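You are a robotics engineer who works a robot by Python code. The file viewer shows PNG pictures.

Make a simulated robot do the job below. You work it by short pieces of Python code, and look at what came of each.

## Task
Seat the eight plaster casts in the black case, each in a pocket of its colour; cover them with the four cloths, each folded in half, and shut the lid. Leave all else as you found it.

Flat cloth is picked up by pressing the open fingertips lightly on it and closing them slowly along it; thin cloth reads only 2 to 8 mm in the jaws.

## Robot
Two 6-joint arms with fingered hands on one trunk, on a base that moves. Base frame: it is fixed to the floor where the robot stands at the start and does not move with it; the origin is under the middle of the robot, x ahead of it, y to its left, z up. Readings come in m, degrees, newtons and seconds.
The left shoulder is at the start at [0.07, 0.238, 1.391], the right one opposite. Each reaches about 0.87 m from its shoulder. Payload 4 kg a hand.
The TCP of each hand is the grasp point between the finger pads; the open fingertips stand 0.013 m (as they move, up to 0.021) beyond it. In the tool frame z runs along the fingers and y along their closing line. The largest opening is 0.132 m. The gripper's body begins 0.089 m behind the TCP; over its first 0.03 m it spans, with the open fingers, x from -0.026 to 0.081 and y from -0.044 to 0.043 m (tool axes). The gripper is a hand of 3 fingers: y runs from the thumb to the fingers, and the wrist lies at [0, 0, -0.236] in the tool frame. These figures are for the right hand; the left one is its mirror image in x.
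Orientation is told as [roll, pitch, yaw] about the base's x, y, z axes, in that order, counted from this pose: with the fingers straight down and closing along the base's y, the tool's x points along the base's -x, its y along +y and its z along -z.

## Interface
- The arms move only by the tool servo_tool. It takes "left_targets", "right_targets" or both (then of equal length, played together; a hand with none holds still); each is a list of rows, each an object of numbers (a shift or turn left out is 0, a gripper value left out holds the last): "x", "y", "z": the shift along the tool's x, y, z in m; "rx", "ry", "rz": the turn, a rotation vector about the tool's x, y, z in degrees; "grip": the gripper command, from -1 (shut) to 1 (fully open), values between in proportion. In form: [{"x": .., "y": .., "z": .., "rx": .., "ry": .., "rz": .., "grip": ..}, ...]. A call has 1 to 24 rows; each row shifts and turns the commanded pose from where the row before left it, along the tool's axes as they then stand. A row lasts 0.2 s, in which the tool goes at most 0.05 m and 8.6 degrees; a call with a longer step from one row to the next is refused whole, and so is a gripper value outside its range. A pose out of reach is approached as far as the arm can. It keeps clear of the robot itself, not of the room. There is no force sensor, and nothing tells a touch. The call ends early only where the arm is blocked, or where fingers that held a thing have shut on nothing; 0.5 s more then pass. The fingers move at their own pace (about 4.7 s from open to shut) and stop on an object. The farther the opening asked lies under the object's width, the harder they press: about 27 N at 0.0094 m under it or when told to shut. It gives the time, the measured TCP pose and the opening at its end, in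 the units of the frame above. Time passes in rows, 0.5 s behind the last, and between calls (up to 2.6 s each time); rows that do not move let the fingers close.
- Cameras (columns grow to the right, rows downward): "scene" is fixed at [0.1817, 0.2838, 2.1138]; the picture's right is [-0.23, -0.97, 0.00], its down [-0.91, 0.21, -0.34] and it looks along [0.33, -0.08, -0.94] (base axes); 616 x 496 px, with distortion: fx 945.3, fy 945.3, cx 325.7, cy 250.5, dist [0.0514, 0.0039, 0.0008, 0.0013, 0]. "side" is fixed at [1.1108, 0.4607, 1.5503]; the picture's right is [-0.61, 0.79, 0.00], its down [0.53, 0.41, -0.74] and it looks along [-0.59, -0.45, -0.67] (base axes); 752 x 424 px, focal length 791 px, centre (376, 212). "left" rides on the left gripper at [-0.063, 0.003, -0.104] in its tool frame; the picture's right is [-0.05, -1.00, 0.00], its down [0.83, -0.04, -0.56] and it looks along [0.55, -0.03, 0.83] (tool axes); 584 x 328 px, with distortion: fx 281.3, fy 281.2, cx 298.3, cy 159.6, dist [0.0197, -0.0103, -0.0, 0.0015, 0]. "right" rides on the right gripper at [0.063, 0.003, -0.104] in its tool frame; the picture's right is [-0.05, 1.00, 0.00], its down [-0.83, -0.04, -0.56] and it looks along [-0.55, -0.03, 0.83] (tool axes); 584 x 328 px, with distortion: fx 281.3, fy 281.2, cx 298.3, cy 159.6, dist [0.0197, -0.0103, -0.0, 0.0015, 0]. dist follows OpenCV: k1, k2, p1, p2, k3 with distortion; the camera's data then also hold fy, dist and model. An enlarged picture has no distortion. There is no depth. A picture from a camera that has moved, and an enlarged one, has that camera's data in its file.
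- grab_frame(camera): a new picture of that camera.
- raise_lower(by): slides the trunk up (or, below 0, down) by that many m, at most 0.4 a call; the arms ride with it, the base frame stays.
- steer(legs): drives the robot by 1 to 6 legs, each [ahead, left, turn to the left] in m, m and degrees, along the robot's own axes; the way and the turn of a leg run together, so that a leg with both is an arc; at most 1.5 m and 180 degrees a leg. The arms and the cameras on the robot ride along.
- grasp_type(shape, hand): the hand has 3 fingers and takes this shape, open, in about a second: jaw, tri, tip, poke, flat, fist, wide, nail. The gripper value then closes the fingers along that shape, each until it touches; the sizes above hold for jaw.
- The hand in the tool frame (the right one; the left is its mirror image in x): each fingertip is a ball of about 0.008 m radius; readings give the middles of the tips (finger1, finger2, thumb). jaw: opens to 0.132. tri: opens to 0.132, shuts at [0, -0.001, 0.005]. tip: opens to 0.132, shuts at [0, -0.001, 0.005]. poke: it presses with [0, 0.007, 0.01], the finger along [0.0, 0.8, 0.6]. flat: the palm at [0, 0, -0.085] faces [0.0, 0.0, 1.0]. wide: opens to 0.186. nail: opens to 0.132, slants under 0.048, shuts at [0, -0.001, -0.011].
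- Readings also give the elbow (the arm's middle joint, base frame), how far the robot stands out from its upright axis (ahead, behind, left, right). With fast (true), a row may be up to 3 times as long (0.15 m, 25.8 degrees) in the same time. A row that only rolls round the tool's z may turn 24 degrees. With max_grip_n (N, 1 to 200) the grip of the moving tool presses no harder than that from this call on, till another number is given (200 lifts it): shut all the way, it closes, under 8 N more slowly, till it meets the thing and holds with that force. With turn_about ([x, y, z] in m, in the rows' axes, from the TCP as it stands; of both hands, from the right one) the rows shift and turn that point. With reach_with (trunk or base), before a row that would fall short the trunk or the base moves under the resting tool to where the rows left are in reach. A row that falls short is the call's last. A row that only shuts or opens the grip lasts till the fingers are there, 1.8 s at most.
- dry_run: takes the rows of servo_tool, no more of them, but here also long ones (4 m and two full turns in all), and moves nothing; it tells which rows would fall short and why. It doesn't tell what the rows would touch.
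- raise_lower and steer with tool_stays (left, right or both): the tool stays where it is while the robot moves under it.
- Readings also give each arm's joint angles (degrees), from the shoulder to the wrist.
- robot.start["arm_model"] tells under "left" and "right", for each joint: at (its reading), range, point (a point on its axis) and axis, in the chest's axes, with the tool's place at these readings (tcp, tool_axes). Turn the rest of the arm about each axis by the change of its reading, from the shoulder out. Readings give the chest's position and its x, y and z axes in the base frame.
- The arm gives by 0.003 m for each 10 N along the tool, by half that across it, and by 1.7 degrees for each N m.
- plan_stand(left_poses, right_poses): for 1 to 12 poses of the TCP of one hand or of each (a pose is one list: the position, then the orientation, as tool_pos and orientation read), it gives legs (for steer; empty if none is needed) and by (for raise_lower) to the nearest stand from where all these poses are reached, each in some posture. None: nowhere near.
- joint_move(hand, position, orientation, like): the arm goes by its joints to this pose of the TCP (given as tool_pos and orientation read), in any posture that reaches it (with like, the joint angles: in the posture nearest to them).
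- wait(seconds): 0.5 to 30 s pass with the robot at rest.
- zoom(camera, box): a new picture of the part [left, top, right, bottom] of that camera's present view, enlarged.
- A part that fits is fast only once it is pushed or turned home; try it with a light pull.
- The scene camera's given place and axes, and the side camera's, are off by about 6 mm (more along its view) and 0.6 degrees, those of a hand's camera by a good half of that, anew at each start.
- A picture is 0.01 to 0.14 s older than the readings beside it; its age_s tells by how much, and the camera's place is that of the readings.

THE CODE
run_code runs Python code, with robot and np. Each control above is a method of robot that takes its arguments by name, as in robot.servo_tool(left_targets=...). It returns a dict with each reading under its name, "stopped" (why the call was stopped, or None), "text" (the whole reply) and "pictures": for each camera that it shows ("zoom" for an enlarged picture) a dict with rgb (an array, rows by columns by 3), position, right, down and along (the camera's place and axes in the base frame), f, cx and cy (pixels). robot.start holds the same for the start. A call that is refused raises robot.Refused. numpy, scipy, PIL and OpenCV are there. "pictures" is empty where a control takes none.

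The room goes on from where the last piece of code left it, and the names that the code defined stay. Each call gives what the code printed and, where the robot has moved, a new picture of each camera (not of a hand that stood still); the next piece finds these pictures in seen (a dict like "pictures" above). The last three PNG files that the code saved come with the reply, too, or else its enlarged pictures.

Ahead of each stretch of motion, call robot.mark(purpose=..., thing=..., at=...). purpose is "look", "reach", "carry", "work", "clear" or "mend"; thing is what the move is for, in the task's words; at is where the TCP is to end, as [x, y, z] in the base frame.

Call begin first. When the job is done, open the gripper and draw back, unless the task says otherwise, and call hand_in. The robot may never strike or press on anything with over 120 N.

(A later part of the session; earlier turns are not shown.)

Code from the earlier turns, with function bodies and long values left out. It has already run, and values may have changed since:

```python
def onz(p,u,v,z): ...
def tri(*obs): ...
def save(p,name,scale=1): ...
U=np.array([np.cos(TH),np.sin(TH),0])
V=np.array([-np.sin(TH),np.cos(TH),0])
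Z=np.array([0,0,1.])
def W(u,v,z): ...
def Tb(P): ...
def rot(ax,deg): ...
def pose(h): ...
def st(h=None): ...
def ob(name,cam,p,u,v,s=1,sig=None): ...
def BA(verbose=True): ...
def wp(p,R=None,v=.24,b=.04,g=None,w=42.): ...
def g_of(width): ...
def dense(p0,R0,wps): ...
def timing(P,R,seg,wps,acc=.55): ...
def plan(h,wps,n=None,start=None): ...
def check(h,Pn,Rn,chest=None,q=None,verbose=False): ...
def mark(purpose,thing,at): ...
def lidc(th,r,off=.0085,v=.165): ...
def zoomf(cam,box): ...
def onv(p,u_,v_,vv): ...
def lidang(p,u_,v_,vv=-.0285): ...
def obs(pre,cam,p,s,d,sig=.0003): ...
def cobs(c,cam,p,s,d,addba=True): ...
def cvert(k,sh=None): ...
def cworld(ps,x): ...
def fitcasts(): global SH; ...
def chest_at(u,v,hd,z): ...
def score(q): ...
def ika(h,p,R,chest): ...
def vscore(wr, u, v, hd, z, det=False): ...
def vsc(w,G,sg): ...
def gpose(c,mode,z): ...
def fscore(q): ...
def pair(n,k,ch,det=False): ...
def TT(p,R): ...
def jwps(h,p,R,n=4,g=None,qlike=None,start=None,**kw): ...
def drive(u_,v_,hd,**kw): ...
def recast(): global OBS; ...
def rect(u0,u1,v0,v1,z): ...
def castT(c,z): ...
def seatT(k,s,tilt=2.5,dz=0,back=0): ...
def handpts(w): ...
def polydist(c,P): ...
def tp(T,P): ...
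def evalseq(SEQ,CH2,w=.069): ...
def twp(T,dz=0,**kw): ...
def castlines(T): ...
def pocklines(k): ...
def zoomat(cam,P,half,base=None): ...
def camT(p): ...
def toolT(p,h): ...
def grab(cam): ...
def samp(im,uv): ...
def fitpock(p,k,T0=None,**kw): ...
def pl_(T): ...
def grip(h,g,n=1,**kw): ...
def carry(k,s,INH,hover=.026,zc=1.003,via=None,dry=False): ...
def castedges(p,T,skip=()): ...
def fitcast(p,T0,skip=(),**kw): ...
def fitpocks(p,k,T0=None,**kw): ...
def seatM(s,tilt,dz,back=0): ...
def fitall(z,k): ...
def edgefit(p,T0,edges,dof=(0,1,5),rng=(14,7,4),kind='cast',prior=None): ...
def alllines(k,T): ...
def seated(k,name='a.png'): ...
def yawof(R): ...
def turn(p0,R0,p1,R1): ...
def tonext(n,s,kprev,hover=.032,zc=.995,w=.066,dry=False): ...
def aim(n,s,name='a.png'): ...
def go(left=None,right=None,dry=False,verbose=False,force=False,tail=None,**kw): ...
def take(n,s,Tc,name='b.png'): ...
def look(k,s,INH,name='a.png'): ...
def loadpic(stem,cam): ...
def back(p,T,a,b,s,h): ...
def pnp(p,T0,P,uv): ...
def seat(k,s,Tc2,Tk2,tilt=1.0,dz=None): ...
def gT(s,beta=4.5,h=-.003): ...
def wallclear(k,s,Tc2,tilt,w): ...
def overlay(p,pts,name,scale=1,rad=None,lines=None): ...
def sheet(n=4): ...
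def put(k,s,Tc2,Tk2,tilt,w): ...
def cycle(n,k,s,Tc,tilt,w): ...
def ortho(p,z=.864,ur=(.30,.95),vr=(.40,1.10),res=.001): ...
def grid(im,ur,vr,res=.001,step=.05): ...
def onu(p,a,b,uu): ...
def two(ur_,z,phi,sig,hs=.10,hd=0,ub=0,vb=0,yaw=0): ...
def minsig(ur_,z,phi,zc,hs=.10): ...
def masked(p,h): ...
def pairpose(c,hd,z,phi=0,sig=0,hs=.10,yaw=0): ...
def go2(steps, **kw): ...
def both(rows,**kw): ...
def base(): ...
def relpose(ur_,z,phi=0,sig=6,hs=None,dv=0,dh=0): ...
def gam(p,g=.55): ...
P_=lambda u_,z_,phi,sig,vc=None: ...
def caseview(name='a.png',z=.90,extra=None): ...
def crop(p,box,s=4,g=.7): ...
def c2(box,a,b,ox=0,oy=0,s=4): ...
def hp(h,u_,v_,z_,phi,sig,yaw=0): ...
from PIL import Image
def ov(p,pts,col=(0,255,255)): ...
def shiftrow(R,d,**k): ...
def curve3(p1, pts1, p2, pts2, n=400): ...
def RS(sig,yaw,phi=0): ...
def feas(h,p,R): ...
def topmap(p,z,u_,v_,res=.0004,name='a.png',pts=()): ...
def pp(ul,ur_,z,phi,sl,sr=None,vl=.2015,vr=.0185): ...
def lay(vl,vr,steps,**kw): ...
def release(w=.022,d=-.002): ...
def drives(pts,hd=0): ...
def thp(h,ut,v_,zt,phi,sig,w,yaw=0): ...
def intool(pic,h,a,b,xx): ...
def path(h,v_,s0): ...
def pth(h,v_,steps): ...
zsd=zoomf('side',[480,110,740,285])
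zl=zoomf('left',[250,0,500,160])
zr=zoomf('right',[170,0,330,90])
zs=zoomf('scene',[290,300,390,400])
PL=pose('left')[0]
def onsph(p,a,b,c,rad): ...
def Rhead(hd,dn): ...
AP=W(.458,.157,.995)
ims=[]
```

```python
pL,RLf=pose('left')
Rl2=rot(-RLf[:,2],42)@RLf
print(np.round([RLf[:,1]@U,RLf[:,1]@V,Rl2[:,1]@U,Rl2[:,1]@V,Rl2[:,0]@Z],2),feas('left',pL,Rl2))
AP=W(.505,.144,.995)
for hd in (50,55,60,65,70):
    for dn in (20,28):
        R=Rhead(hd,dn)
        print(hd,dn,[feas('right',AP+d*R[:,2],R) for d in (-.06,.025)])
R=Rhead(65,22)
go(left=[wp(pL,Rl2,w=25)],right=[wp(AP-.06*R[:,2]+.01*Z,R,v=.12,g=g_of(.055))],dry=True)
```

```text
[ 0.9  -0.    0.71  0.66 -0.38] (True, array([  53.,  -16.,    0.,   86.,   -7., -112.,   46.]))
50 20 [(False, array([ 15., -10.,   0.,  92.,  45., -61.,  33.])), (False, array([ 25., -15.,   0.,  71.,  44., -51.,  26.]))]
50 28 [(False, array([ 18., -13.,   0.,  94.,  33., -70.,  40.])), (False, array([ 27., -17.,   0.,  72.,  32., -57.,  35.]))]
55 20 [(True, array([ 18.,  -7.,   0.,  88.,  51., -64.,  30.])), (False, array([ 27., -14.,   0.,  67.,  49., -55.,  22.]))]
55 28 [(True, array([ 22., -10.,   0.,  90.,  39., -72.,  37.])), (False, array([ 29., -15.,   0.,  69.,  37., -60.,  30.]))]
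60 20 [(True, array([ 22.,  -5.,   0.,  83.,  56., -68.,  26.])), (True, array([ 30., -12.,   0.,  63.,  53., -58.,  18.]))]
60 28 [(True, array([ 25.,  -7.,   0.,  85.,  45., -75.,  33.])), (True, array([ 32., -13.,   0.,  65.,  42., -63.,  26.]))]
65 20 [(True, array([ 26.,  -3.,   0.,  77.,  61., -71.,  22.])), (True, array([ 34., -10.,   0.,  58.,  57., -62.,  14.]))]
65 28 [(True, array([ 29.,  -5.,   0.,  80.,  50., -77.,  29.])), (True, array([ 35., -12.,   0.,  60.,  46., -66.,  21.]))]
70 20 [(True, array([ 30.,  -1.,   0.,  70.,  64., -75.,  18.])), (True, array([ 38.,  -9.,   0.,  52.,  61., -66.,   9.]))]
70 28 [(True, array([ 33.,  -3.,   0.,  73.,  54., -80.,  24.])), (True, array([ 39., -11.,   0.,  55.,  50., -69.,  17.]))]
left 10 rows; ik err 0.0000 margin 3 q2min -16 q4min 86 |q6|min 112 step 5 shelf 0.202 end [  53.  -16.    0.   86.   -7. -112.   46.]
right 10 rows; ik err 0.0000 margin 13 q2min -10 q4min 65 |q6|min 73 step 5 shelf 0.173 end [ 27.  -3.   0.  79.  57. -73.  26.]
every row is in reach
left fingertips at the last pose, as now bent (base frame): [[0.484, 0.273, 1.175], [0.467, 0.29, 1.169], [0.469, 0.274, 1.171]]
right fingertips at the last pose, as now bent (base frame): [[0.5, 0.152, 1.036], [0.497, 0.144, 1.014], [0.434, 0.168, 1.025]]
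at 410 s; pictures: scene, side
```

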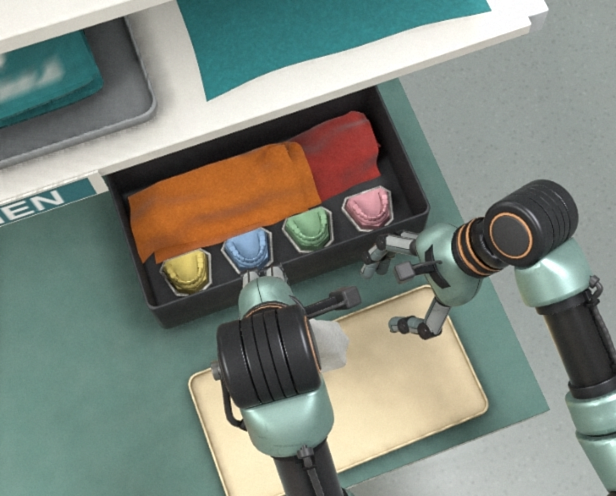

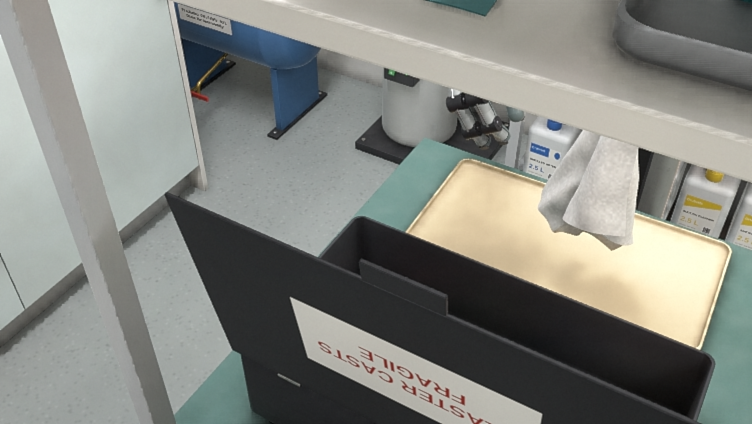

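```python
mark('mend','white cloth',AP)
go(left=[wp(pL,Rl2,w=25)],right=[wp(AP-.06*R[:,2]+.01*Z,R,v=.12,g=g_of(.055))])
st()
```

```text
left 10 rows; ik err 0.0000 margin 3 q2min -16 q4min 86 |q6|min 112 step 5 shelf 0.202 end [  53.  -16.    0.   86.   -7. -112.   46.]
right 10 rows; ik err 0.0000 margin 13 q2min -10 q4min 65 |q6|min 73 step 5 shelf 0.173 end [ 27.  -3.   0.  79.  57. -73.  26.]
left at [0.5003 0.2165 1.1742] err mm [-0.   1.3 -0.2] w 0.0 t 412.7
right at [0.4812 0.094  1.0274] err mm [-0.3  0.5 -0.1] w 0.0548 t 412.7
left T [0.5003 0.2165 1.1742] ori [16.0, -21.9, -45.6] w 0.0 q [52.4, -16.4, 0.0, 86.8, -8.4, -112.8, 45.5]
right T [0.4812 0.094  1.0274] ori [0.1, 68.0, -107.9] w 0.0548 q [26.1, -3.3, 0.0, 80.5, 57.3, -73.4, 26.0]
t 412.7 base [-0.1753, 0.0816, 7.5] chest [-0.1733, 0.0857, 1.3303]
at 413 s; pictures: scene, right, left, side
```

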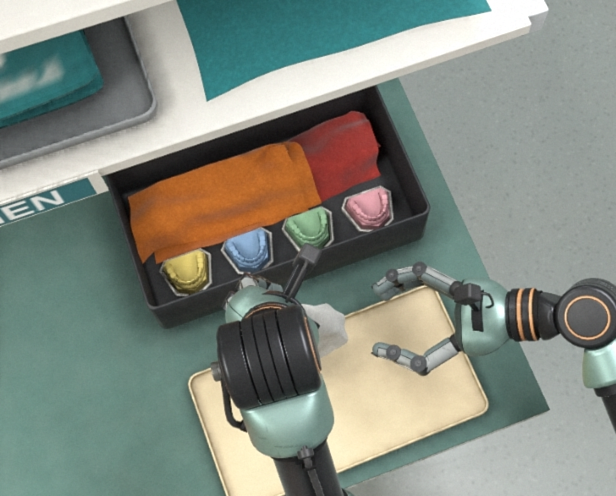

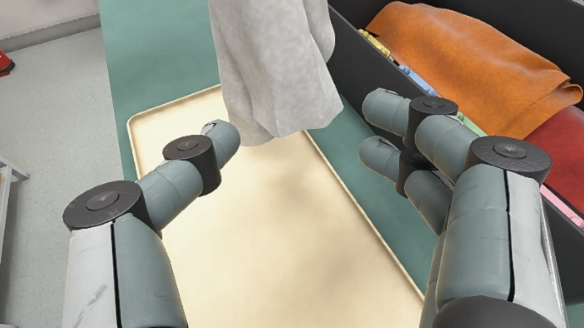

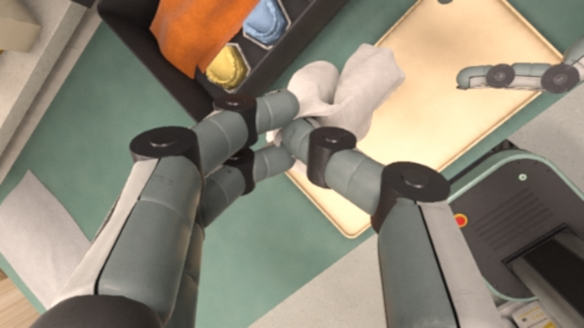

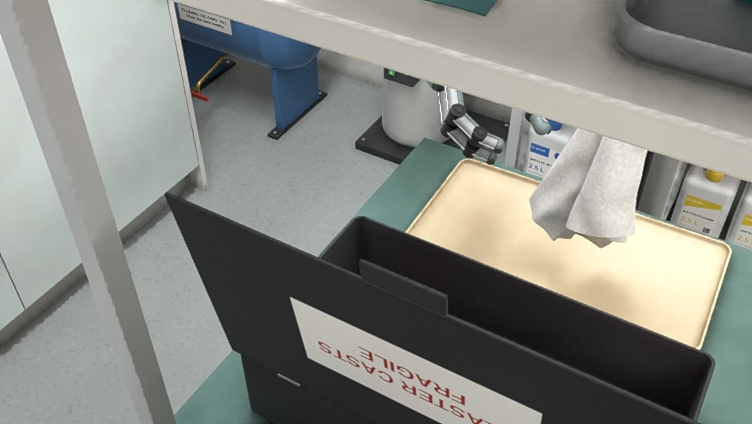

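```python
zsd=zoomf('side',[450,110,710,285]); save(zsd,'a.png',1.5)
r=grab('right'); save(r,'b.png',2)
l=grab('left'); save(l,'c.png',2)
```

```text
at 416 s; pictures: a.png, b.png, c.png
```

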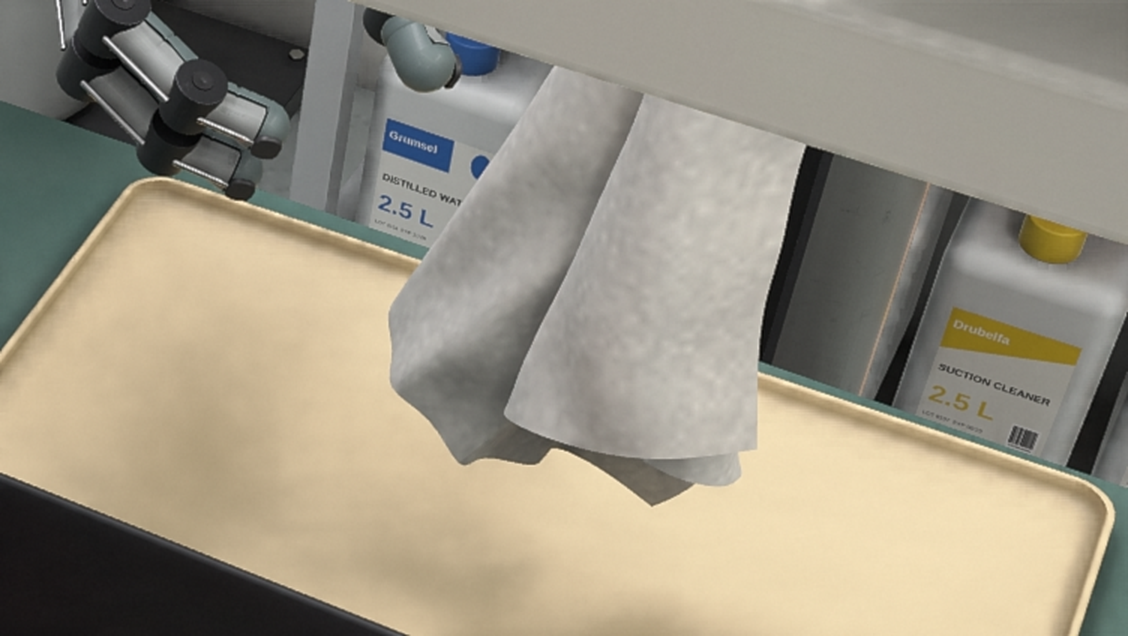

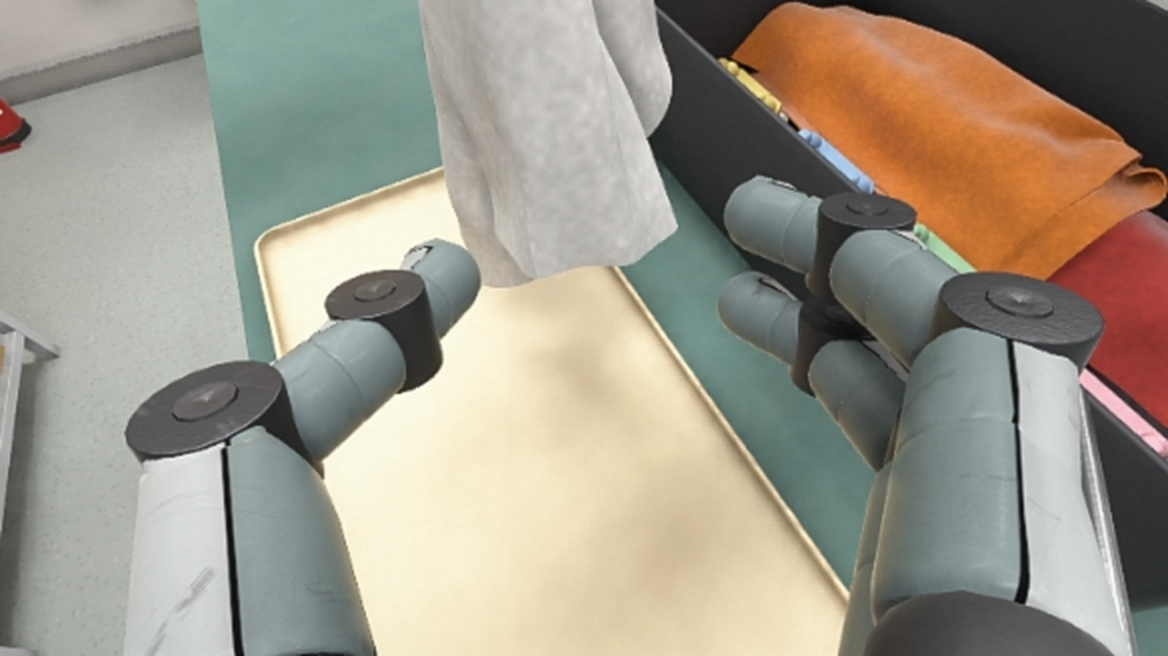

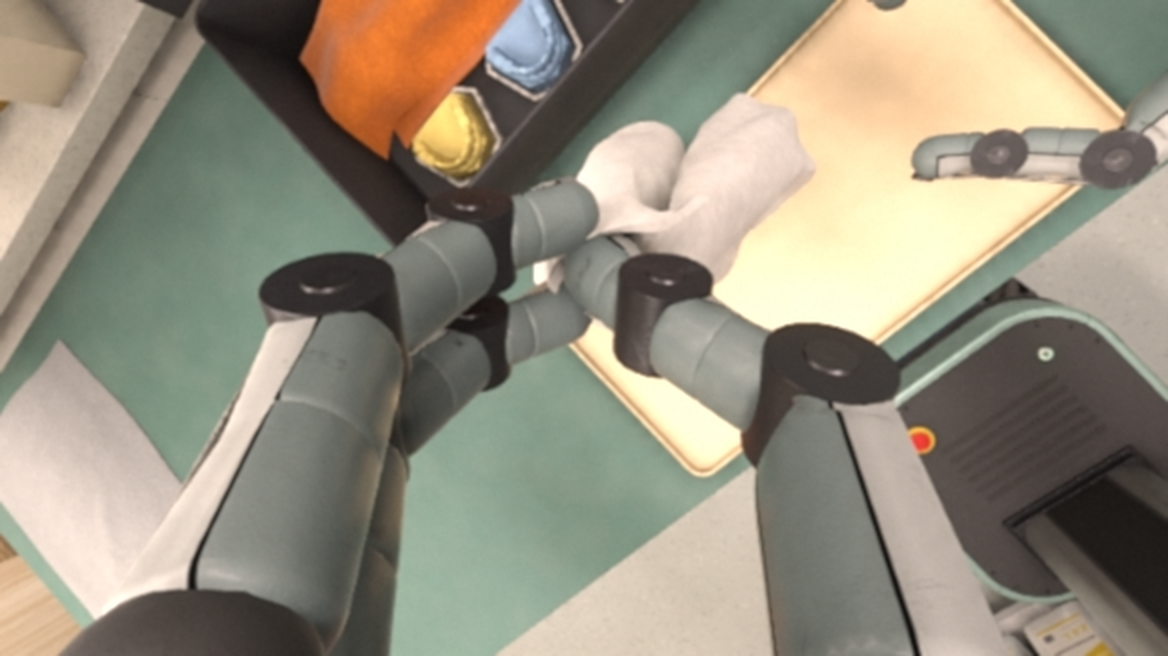

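```python
zr=zoomf('right',[190,30,370,160]); 
g=zr['rgb'].astype(float); g=np.clip((g-110)*2.2,0,255).astype(np.uint8)
Image.fromarray(g).resize((1168,656)).save('a.png')
zl=zoomf('left',[290,30,430,150]); save(zl,'b.png',2)
zs=zoomf('scene',[290,280,390,380]); save(zs,'c.png',1.5)
PL=pose('left')[0]
for a,b in [(480,283),(530,278),(600,265),(630,263),(678,225),(465,240)]:
    print((a,b),onsph(r,a/2,b/2,PL,.22)[1])
for a,b in [(745,95),(793,110),(815,168),(742,235),(725,275)]:
    print('L',(a,b),onsph(l,a/2,b/2,PL,.22)[1])
```

```text
(480, 283) [0.459, 0.155, 0.967]
(530, 278) [0.476, 0.15, 0.966]
(600, 265) [0.501, 0.142, 0.967]
(630, 263) [0.51, 0.136, 0.97]
(678, 225) [0.535, 0.144, 0.969]
(465, 240) [0.462, 0.185, 0.96]
L (745, 95) [0.533, 0.141, 0.97]
L (793, 110) [0.51, 0.129, 0.972]
L (815, 168) [0.48, 0.14, 0.969]
L (742, 235) [0.479, 0.19, 0.957]
L (725, 275) [0.468, 0.213, 0.957]
at 419 s; pictures: a.png, b.png, c.png
```

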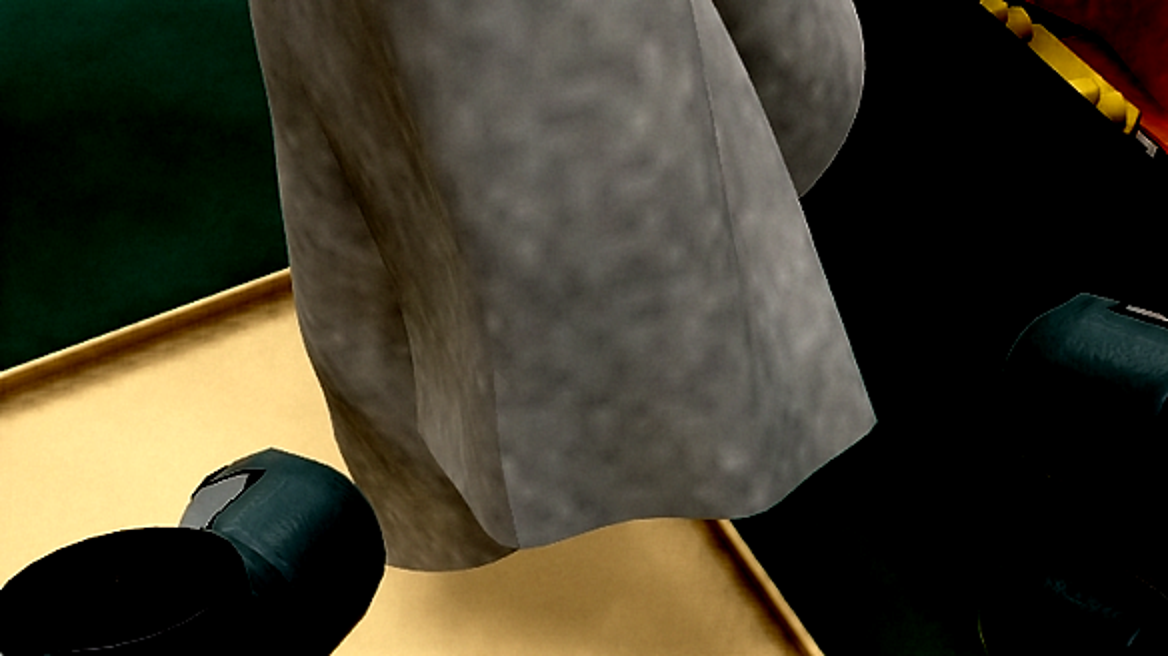

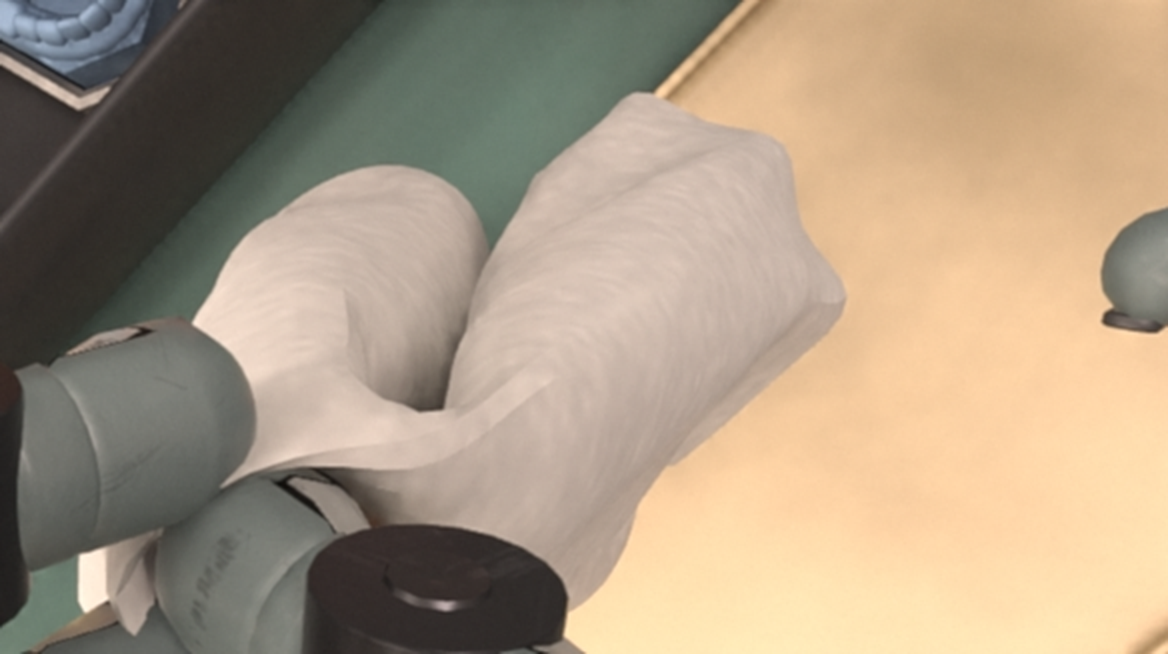

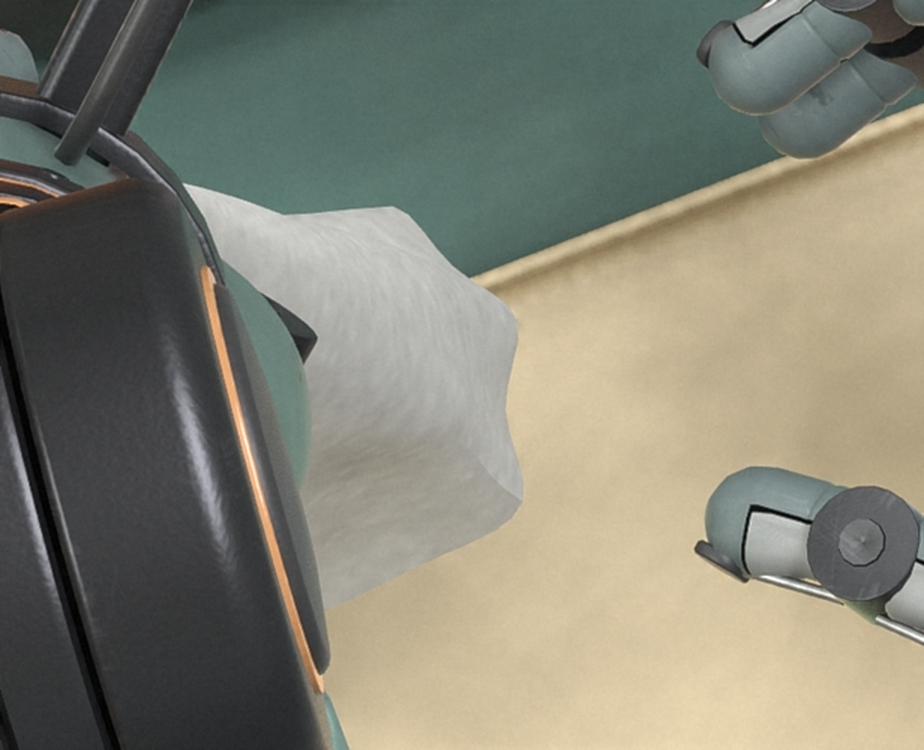

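```python
for nm,obs in dict(apex=[(zl,845/2,297/2),(zr,518/2,548/2),(zs,522/1.5,498/1.5)],apex2=[(zl,845/2,297/2),(zr,518/2,548/2)],TR=[(zl,670/2,465/2),(zr,418/2,430/2)],f2=[(zl,785/2,148/2),(zr,765/2,512/2)],f3=[(zl,640/2,93/2),(zr,877/2,420/2)]).items():
    o=tri(*obs); P=o[0] if isinstance(o,tuple) else o
    print(nm,np.round(Tb(P),3),np.round(np.linalg.norm(P-PL),3),o[1:] if isinstance(o,tuple) else '')
```

```text
apex [0.479 0.142 0.976] 0.213 ([0.001, 0.0025, 0.0017],)
apex2 [0.478 0.141 0.975] 0.214 ([0.0016, 0.0016],)
TR [0.476 0.185 0.958] 0.22 ([0.0016, 0.0016],)
f2 [0.508 0.131 0.976] 0.216 ([0.0002, 0.0002],)
f3 [0.534 0.142 0.97 ] 0.219 ([0.0012, 0.0012],)
at 419 s; pictures: none, as the robot has not moved
```

```python
R=Rhead(60,20); AP=W(.481,.151,1.003)
PG=AP+.024*R[:,2]-.004*R[:,1]
print(feas('right',PG,R),feas('right',PG+.012*R[:,2],R))
mark('mend','white cloth',PG)
go(right=[wp(PG-.05*R[:,2],R,v=.08,g=g_of(.036),b=.01),wp(PG,R,v=.06,g=g_of(.036))])
st()
```

```text
(False, array([ 25., -14.,   0.,  73.,  49., -61.,  22.])) (False, array([ 26., -15.,   0.,  70.,  49., -60.,  20.]))
right 8 rows; ik err 0.0000 margin 9 q2min -14 q4min 73 |q6|min 61 step 3 shelf 0.330 end [ 25. -14.   0.  73.  49. -61.  22.]
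right hand would fall short: row 4, 5, 6, 7, 8 (row 4: the arm would meet the robot's body; short by 0.007 m and 0.0 degrees; the last pose is in reach with the trunk moved by 0.1 m; with reach_with the robot looks for a place from which the rows are in reach)
right fingertips at the last pose, as now bent (base frame): [[0.499, 0.227, 1.004], [0.496, 0.22, 0.982], [0.432, 0.25, 0.993]]
Traceback (most recent call last):
  File "code222", line 6, in <module>
    go(right=[wp(PG-.05*R[:,2],R,v=.08,g=g_of(.036),b=.01),wp(PG,R,v=.06,g=g_of(.036))])
    ~~^^^^^^^^^^^^^^^^^^^^^^^^^^^^^^^^^^^^^^^^^^^^^^^^^^^^^^^^^^^^^^^^^^^^^^^^^^^^^^^^^^
  File "code54", line 11, in go
    if 'fall short' in tx: print(tx);raise RuntimeError('dry run')
                                     ^^^^^^^^^^^^^^^^^^^^^^^^^^^^^
RuntimeError: dry run
at 423 s; pictures: scene, side
```

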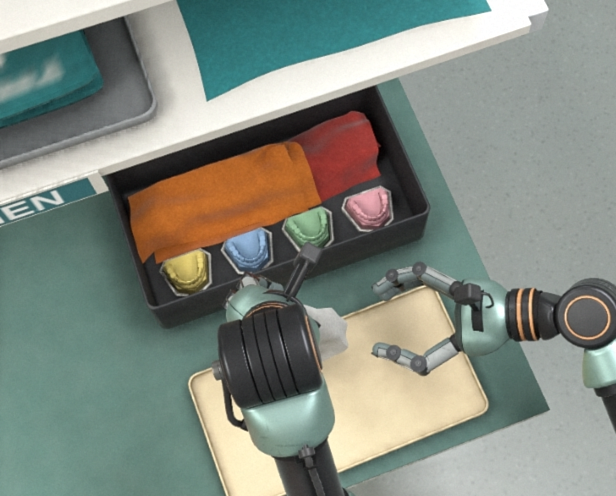

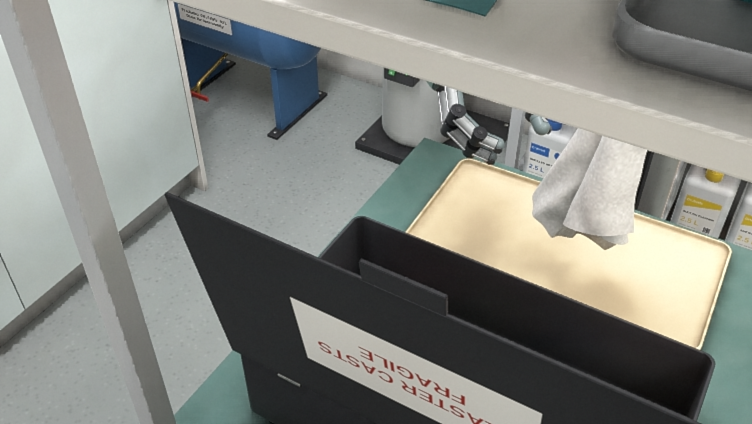

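```python
pL,RLc=pose('left'); wr=pL-.236*RLc[:,2]; print(Tb(wr))
from scipy.spatial.transform import Rotation as Rot_
def aim(Rc,znew):
    znew=znew/np.linalg.norm(znew); ax=np.cross(Rc[:,2],znew); s_=np.linalg.norm(ax)
    return Rot_.from_rotvec(ax/s_*np.arcsin(s_)).as_matrix()@Rc
for du,dv in [(.02,-.04),(.03,-.04),(.03,-.055),(.035,-.03)]:
    p2=pL+du*U+dv*V; R2=aim(RLc,p2-(wr+du*U))
    PG2=PG+du*U+dv*V
    print(du,dv,feas('left',p2,R2),np.round(R2[:,0]@Z,2),[feas('right',PG2+.012*Rhead(hd,20)[:,2],Rhead(hd,20)) for hd in (45,50,55,60)])
```

```text
[0.3973 0.2446 1.3847]
0.02 -0.04 (True, array([  55.,  -15.,    0.,   79.,    4., -107.,   50.])) -0.48 [(False, array([ 21., -16.,   0.,  77.,  40., -50.,  31.])), (False, array([ 24., -13.,   0.,  74.,  45., -53.,  27.])), (True, array([ 26., -11.,   0.,  70.,  50., -57.,  23.])), (True, array([ 29.,  -9.,   0.,  66.,  55., -60.,  19.]))]
0.03 -0.04 (True, array([  57.,  -14.,    0.,   76.,    4., -105.,   50.])) -0.48 [(False, array([ 23., -15.,   0.,  74.,  41., -49.,  31.])), (False, array([ 26., -13.,   0.,  71.,  46., -52.,  27.])), (True, array([ 28., -11.,   0.,  67.,  51., -56.,  22.])), (True, array([ 32.,  -9.,   0.,  62.,  56., -60.,  18.]))]
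0.03 -0.055 (True, array([  57.,  -14.,    0.,   75.,    8., -104.,   51.])) -0.52 [(False, array([ 23., -13.,   0.,  75.,  42., -50.,  31.])), (True, array([ 25., -11.,   0.,  72.,  48., -53.,  27.])), (True, array([ 28.,  -9.,   0.,  68.,  53., -57.,  22.])), (True, array([ 31.,  -7.,   0.,  63.,  57., -61.,  18.]))]
0.035 -0.03 (True, array([  58.,  -14.,    0.,   74.,    2., -105.,   49.])) -0.45 [(False, array([ 24., -16.,   0.,  72.,  40., -47.,  31.])), (False, array([ 27., -14.,   0.,  69.,  46., -51.,  26.])), (True, array([ 30., -12.,   0.,  65.,  51., -55.,  22.])), (True, array([ 33., -10.,   0.,  60.,  55., -58.,  17.]))]
at 428 s; pictures: scene, side
```

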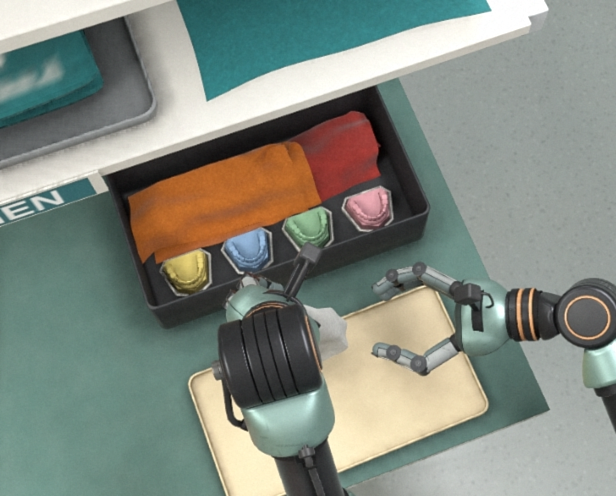

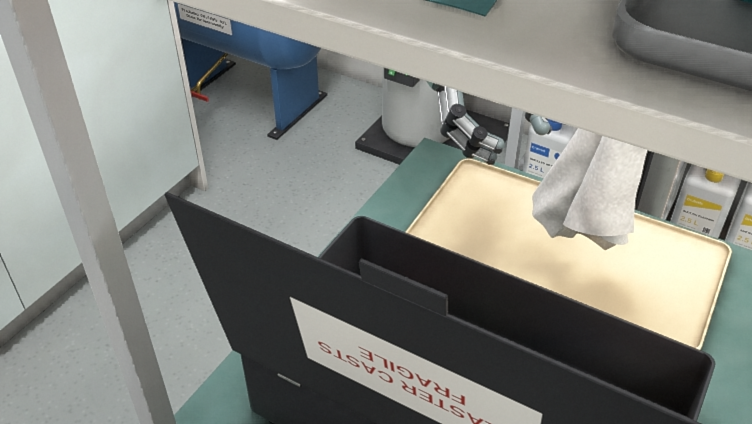

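```python
du,dv=.025,-.055
p2=pL+du*U+dv*V; R2=aim(RLc,p2-(wr+du*U))
R=Rhead(53,20); AP2=AP+du*U+dv*V
mark('mend','white cloth',AP2)
go(left=[wp(p2,R2,v=.035,w=10)],right=[wp(AP2-.035*R[:,2]-.004*R[:,1],R,v=.05,g=g_of(.038))])
st()
```

```text
left 9 rows; ik err 0.0000 margin 3 q2min -16 q4min 77 |q6|min 105 step 2 shelf 0.173 end [  56.  -15.    0.   77.    7. -105.   51.]
right 9 rows; ik err 0.0000 margin 19 q2min -4 q4min 80 |q6|min 63 step 2 shelf 0.322 end [ 19.  -4.   0.  87.  53. -63.  31.]
left at [0.5253 0.1605 1.1751] err mm [-0.  -1.   0.9] w 0.0 t 430.5
right at [0.4828 0.0715 1.0149] err mm [-0.2 -0.7 -0.1] w 0.0385 t 430.5
left T [0.5253 0.1605 1.1751] ori [8.4, -30.9, -47.7] w 0.0 q [55.8, -15.2, 0.0, 77.5, 6.6, -105.6, 50.8]
right T [0.4828 0.0715 1.0149] ori [0.0, 70.4, -119.7] w 0.0385 q [18.3, -3.3, 0.0, 88.1, 54.0, -62.9, 31.0]
t 430.5 base [-0.1753, 0.0816, 7.5] chest [-0.1733, 0.0855, 1.3303]
at 431 s; pictures: scene, right, left, side
```

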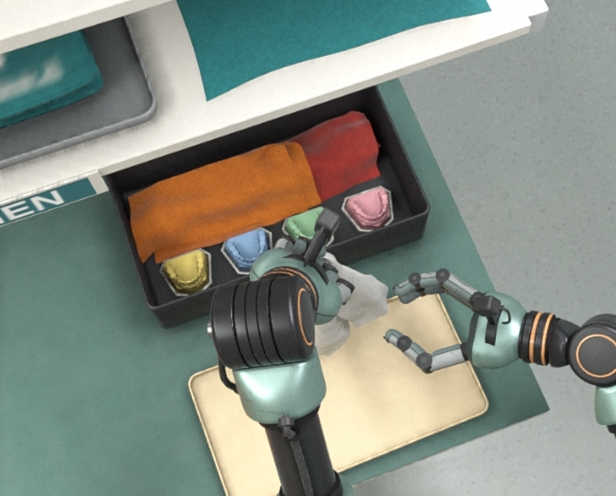

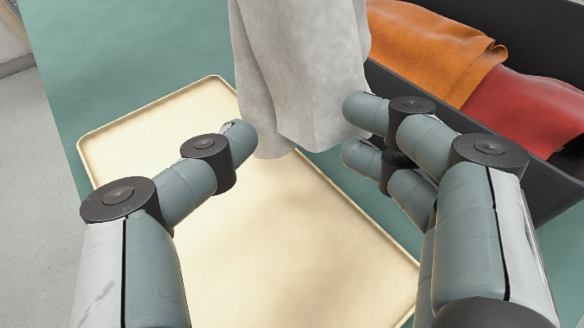

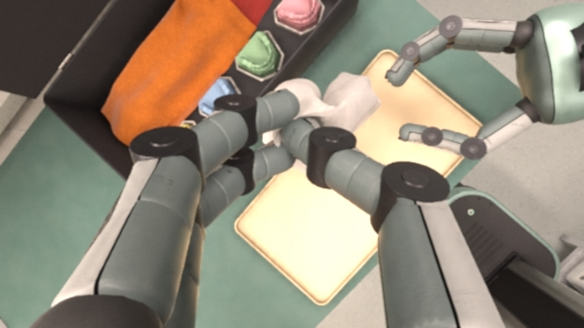

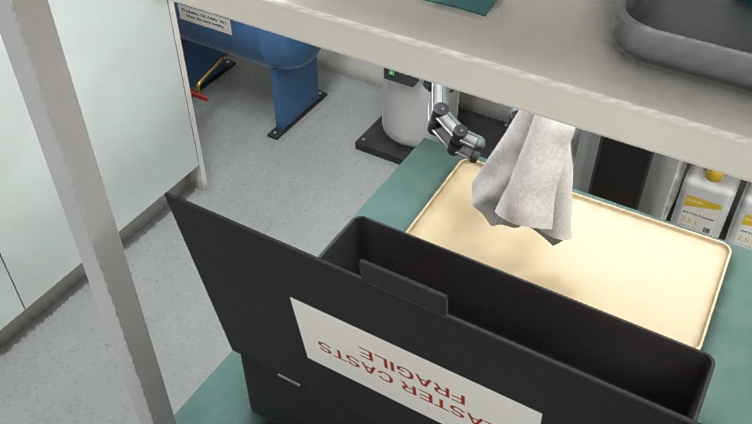

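```python
r=grab('right'); save(r,'a.png',2)
zl=zoomf('left',[290,30,470,180]); save(zl,'b.png',2)
zs=zoomf('scene',[310,260,430,380]); save(zs,'c.png',1.5)
```

```text
at 434 s; pictures: a.png, b.png, c.png
```

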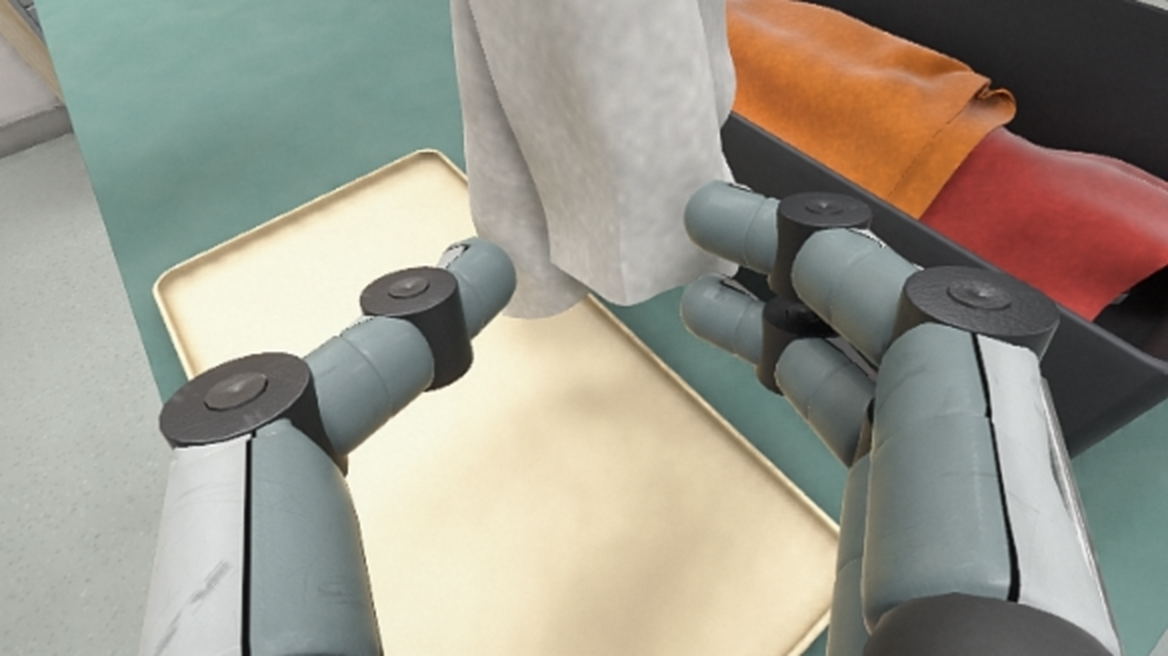

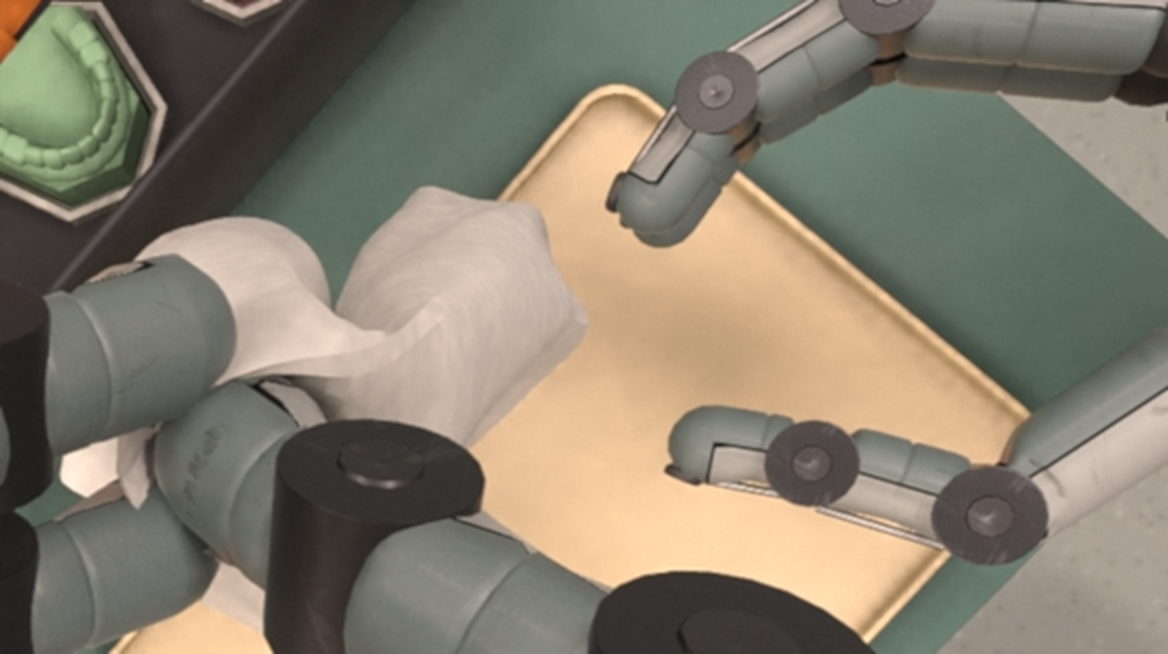

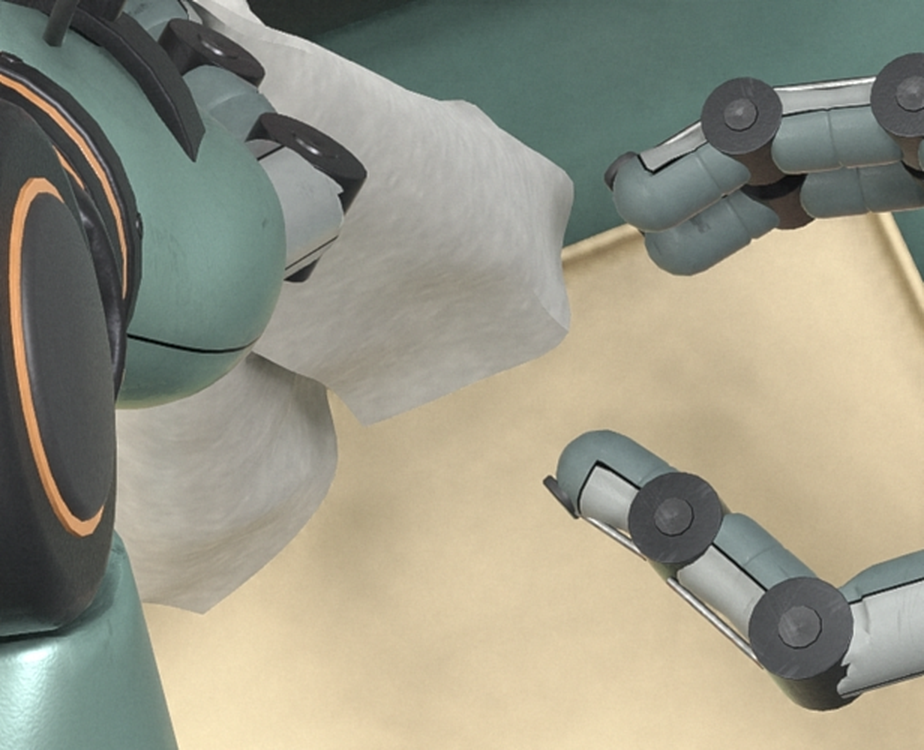

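```python
pR,RR=pose('right')
A0=tri((r,625/2,305/2),(zl,585/2,320/2),(zs,568/1.5,330/1.5))[0]
T0=tri((r,550/2,260/2),(zs,365/1.5,425/1.5))[0]
F2=tri((zl,535/2,205/2),(zs,572/1.5,185/1.5))[0]
for P in (A0,T0,F2): print(np.round(Tb(P),3),np.round(RR.T@(P-pR),3))
PL=pose('left')[0]
A1=A0+(PL-A0)/np.linalg.norm(PL-A0)*.028
PG=A1+.026*R[:,2]-.008*R[:,1]
print(Tb(A1),Tb(PG),feas('right',PG,R))
mark('mend','white cloth',PG)
go(right=[wp(PG,R,v=.05)])
```

```text
[0.501 0.082 0.98 ] [-0.027  0.008  0.03 ]
[0.5   0.125 0.964] [-0.03  -0.018  0.068]
[0.53  0.069 0.98 ] [-0.024  0.04   0.036]
[0.504  0.0922 1.0057] [0.5123 0.1165 0.9968] (True, array([ 24.,  -9.,   0.,  75.,  50., -58.,  26.]))
right 6 rows; ik err 0.0000 margin 14 q2min -9 q4min 75 |q6|min 58 step 2 shelf 0.355 end [ 24.  -9.   0.  75.  50. -58.  26.]
right at [0.5123 0.1169 0.9969] err mm [-0.   0.4  0.1] w 0.0385 t 438.1
at 438 s; pictures: scene, right, side
```

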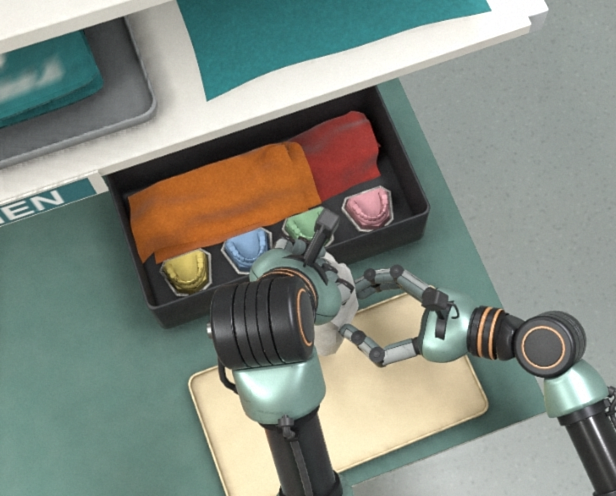

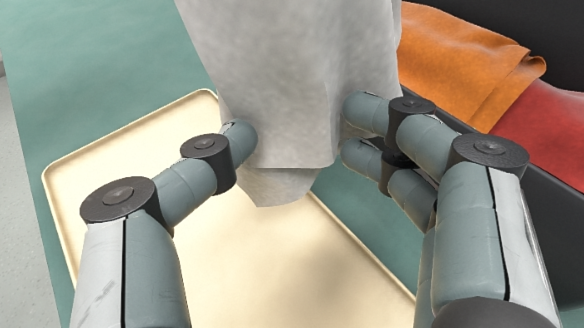

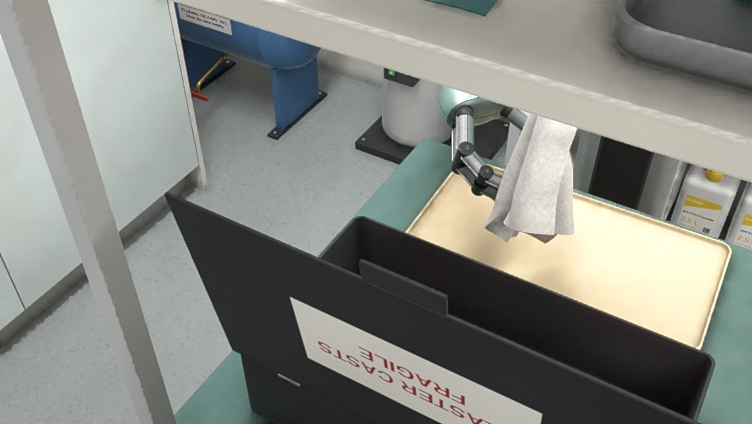

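```python
zr=zoomf('right',[190,40,410,230]); save(zr,'a.png',2)
zl=zoomf('left',[290,50,450,170]); save(zl,'b.png',2)
zs=zoomf('scene',[300,250,420,370]); save(zs,'c.png',1.5)
```

```text
at 442 s; pictures: a.png, b.png, c.png
```

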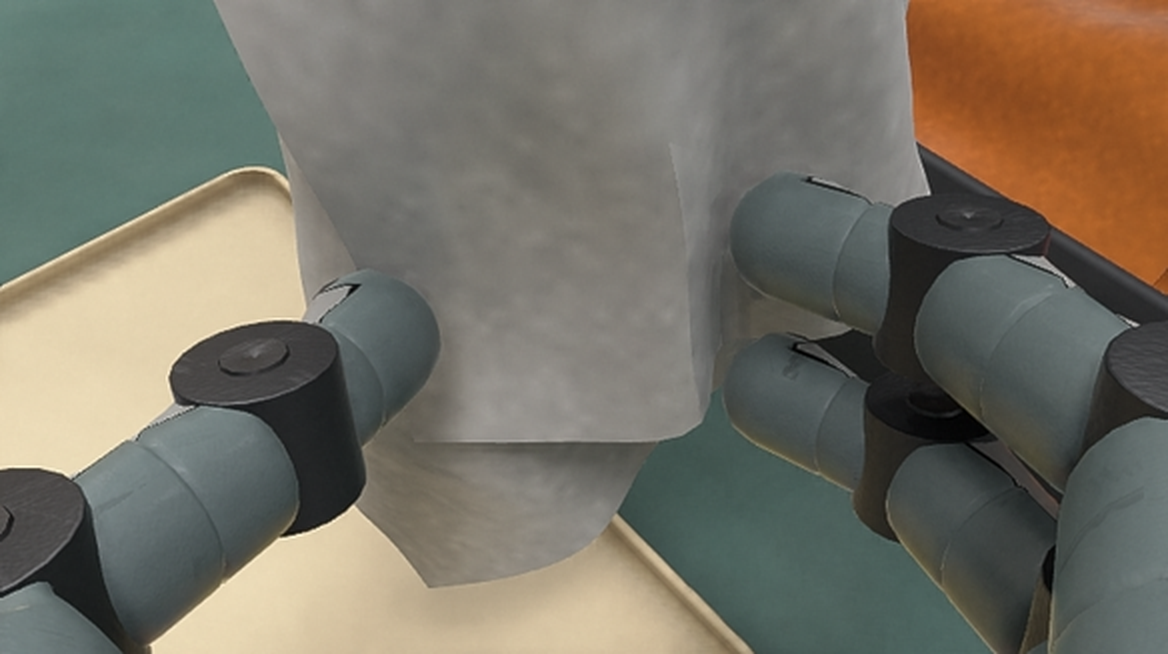

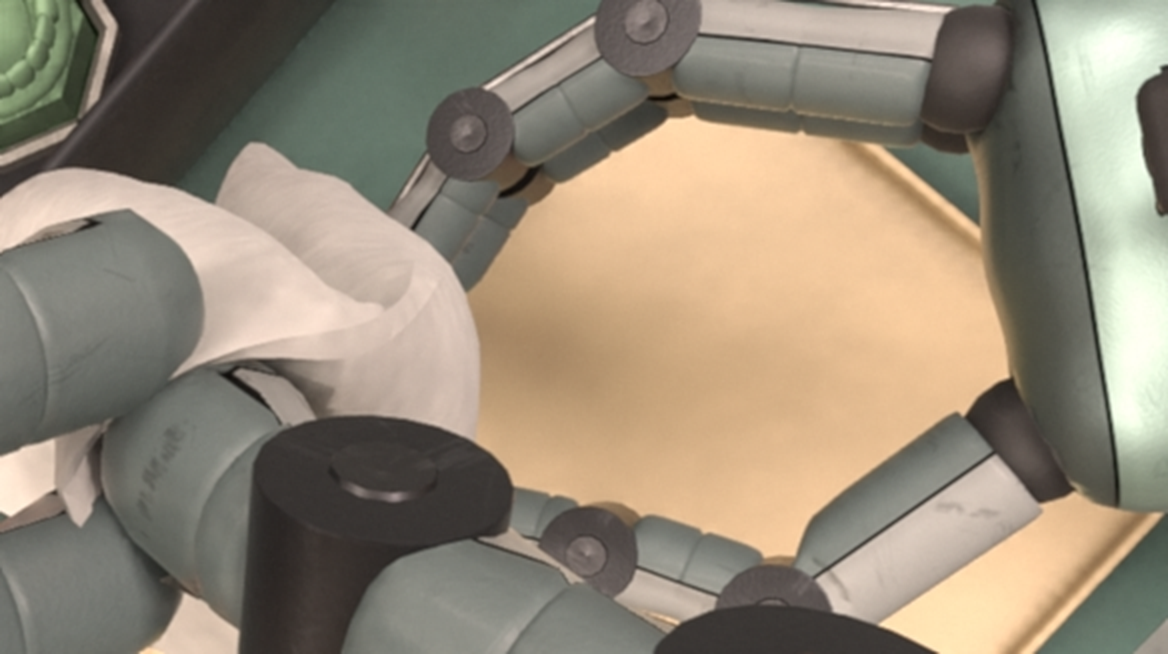

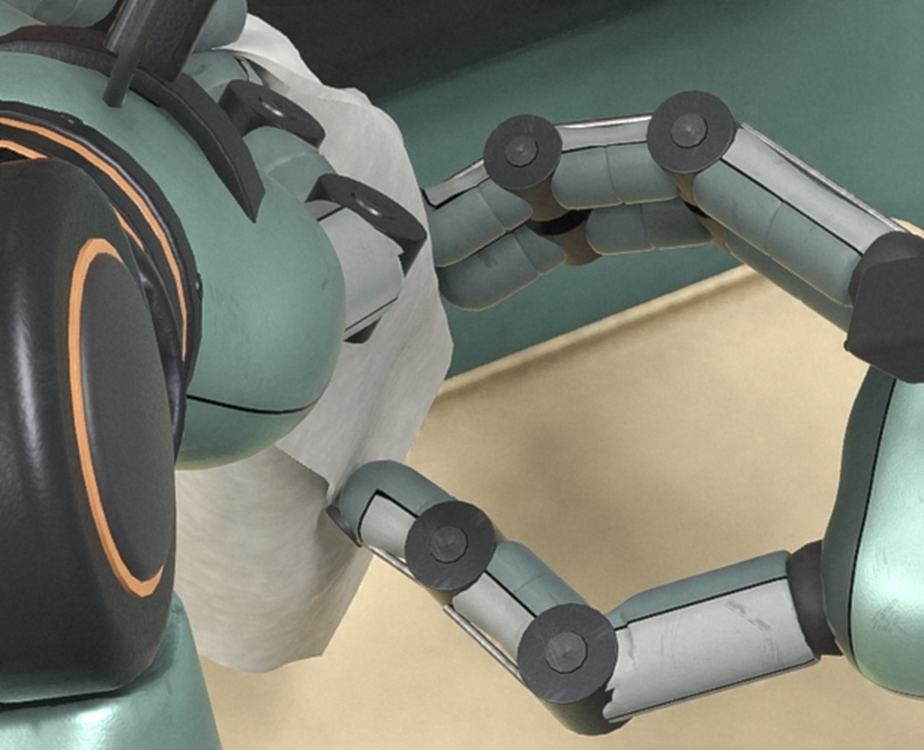

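```python
pL,RLc=pose('left'); wr=pL-.236*RLc[:,2]
hdir=R[:,2].copy(); hdir[2]=0; hdir/=np.linalg.norm(hdir)
p2=pL-.02*hdir-.004*Z; R2=aim(RLc,p2-wr+.004*Z)
PG2=PG+.012*hdir+.006*R[:,1]+.004*Z
print(feas('left',p2,R2),feas('right',PG2,R))
go(left=[wp(p2,R2,v=.03,w=10)],right=[wp(PG2,R,v=.025)])
zr=zoomf('right',[190,40,410,230]); save(zr,'a.png',2)
zs=zoomf('scene',[300,250,420,370]); save(zs,'c.png',1.5)
```

```text
(True, array([  56.,  -15.,    0.,   76.,   12., -106.,   52.])) (True, array([ 27., -10.,   0.,  72.,  50., -57.,  26.]))
left 4 rows; ik err 0.0000 margin 8 q2min -15 q4min 76 |q6|min 105 step 1 shelf 0.172 end [  56.  -15.    0.   76.   12. -106.   52.]
right 4 rows; ik err 0.0000 margin 13 q2min -10 q4min 72 |q6|min 57 step 1 shelf 0.344 end [ 27. -10.   0.  72.  50. -57.  26.]
left at [0.5136 0.1447 1.171 ] err mm [ 0.5 -0.3  0. ] w 0.0 t 446.5
right at [0.5247 0.1219 1.0004] err mm [ 0.4 -0.6 -0.4] w 0.0385 t 446.5
at 447 s; pictures: scene, right, left, side, a.png, c.png
```

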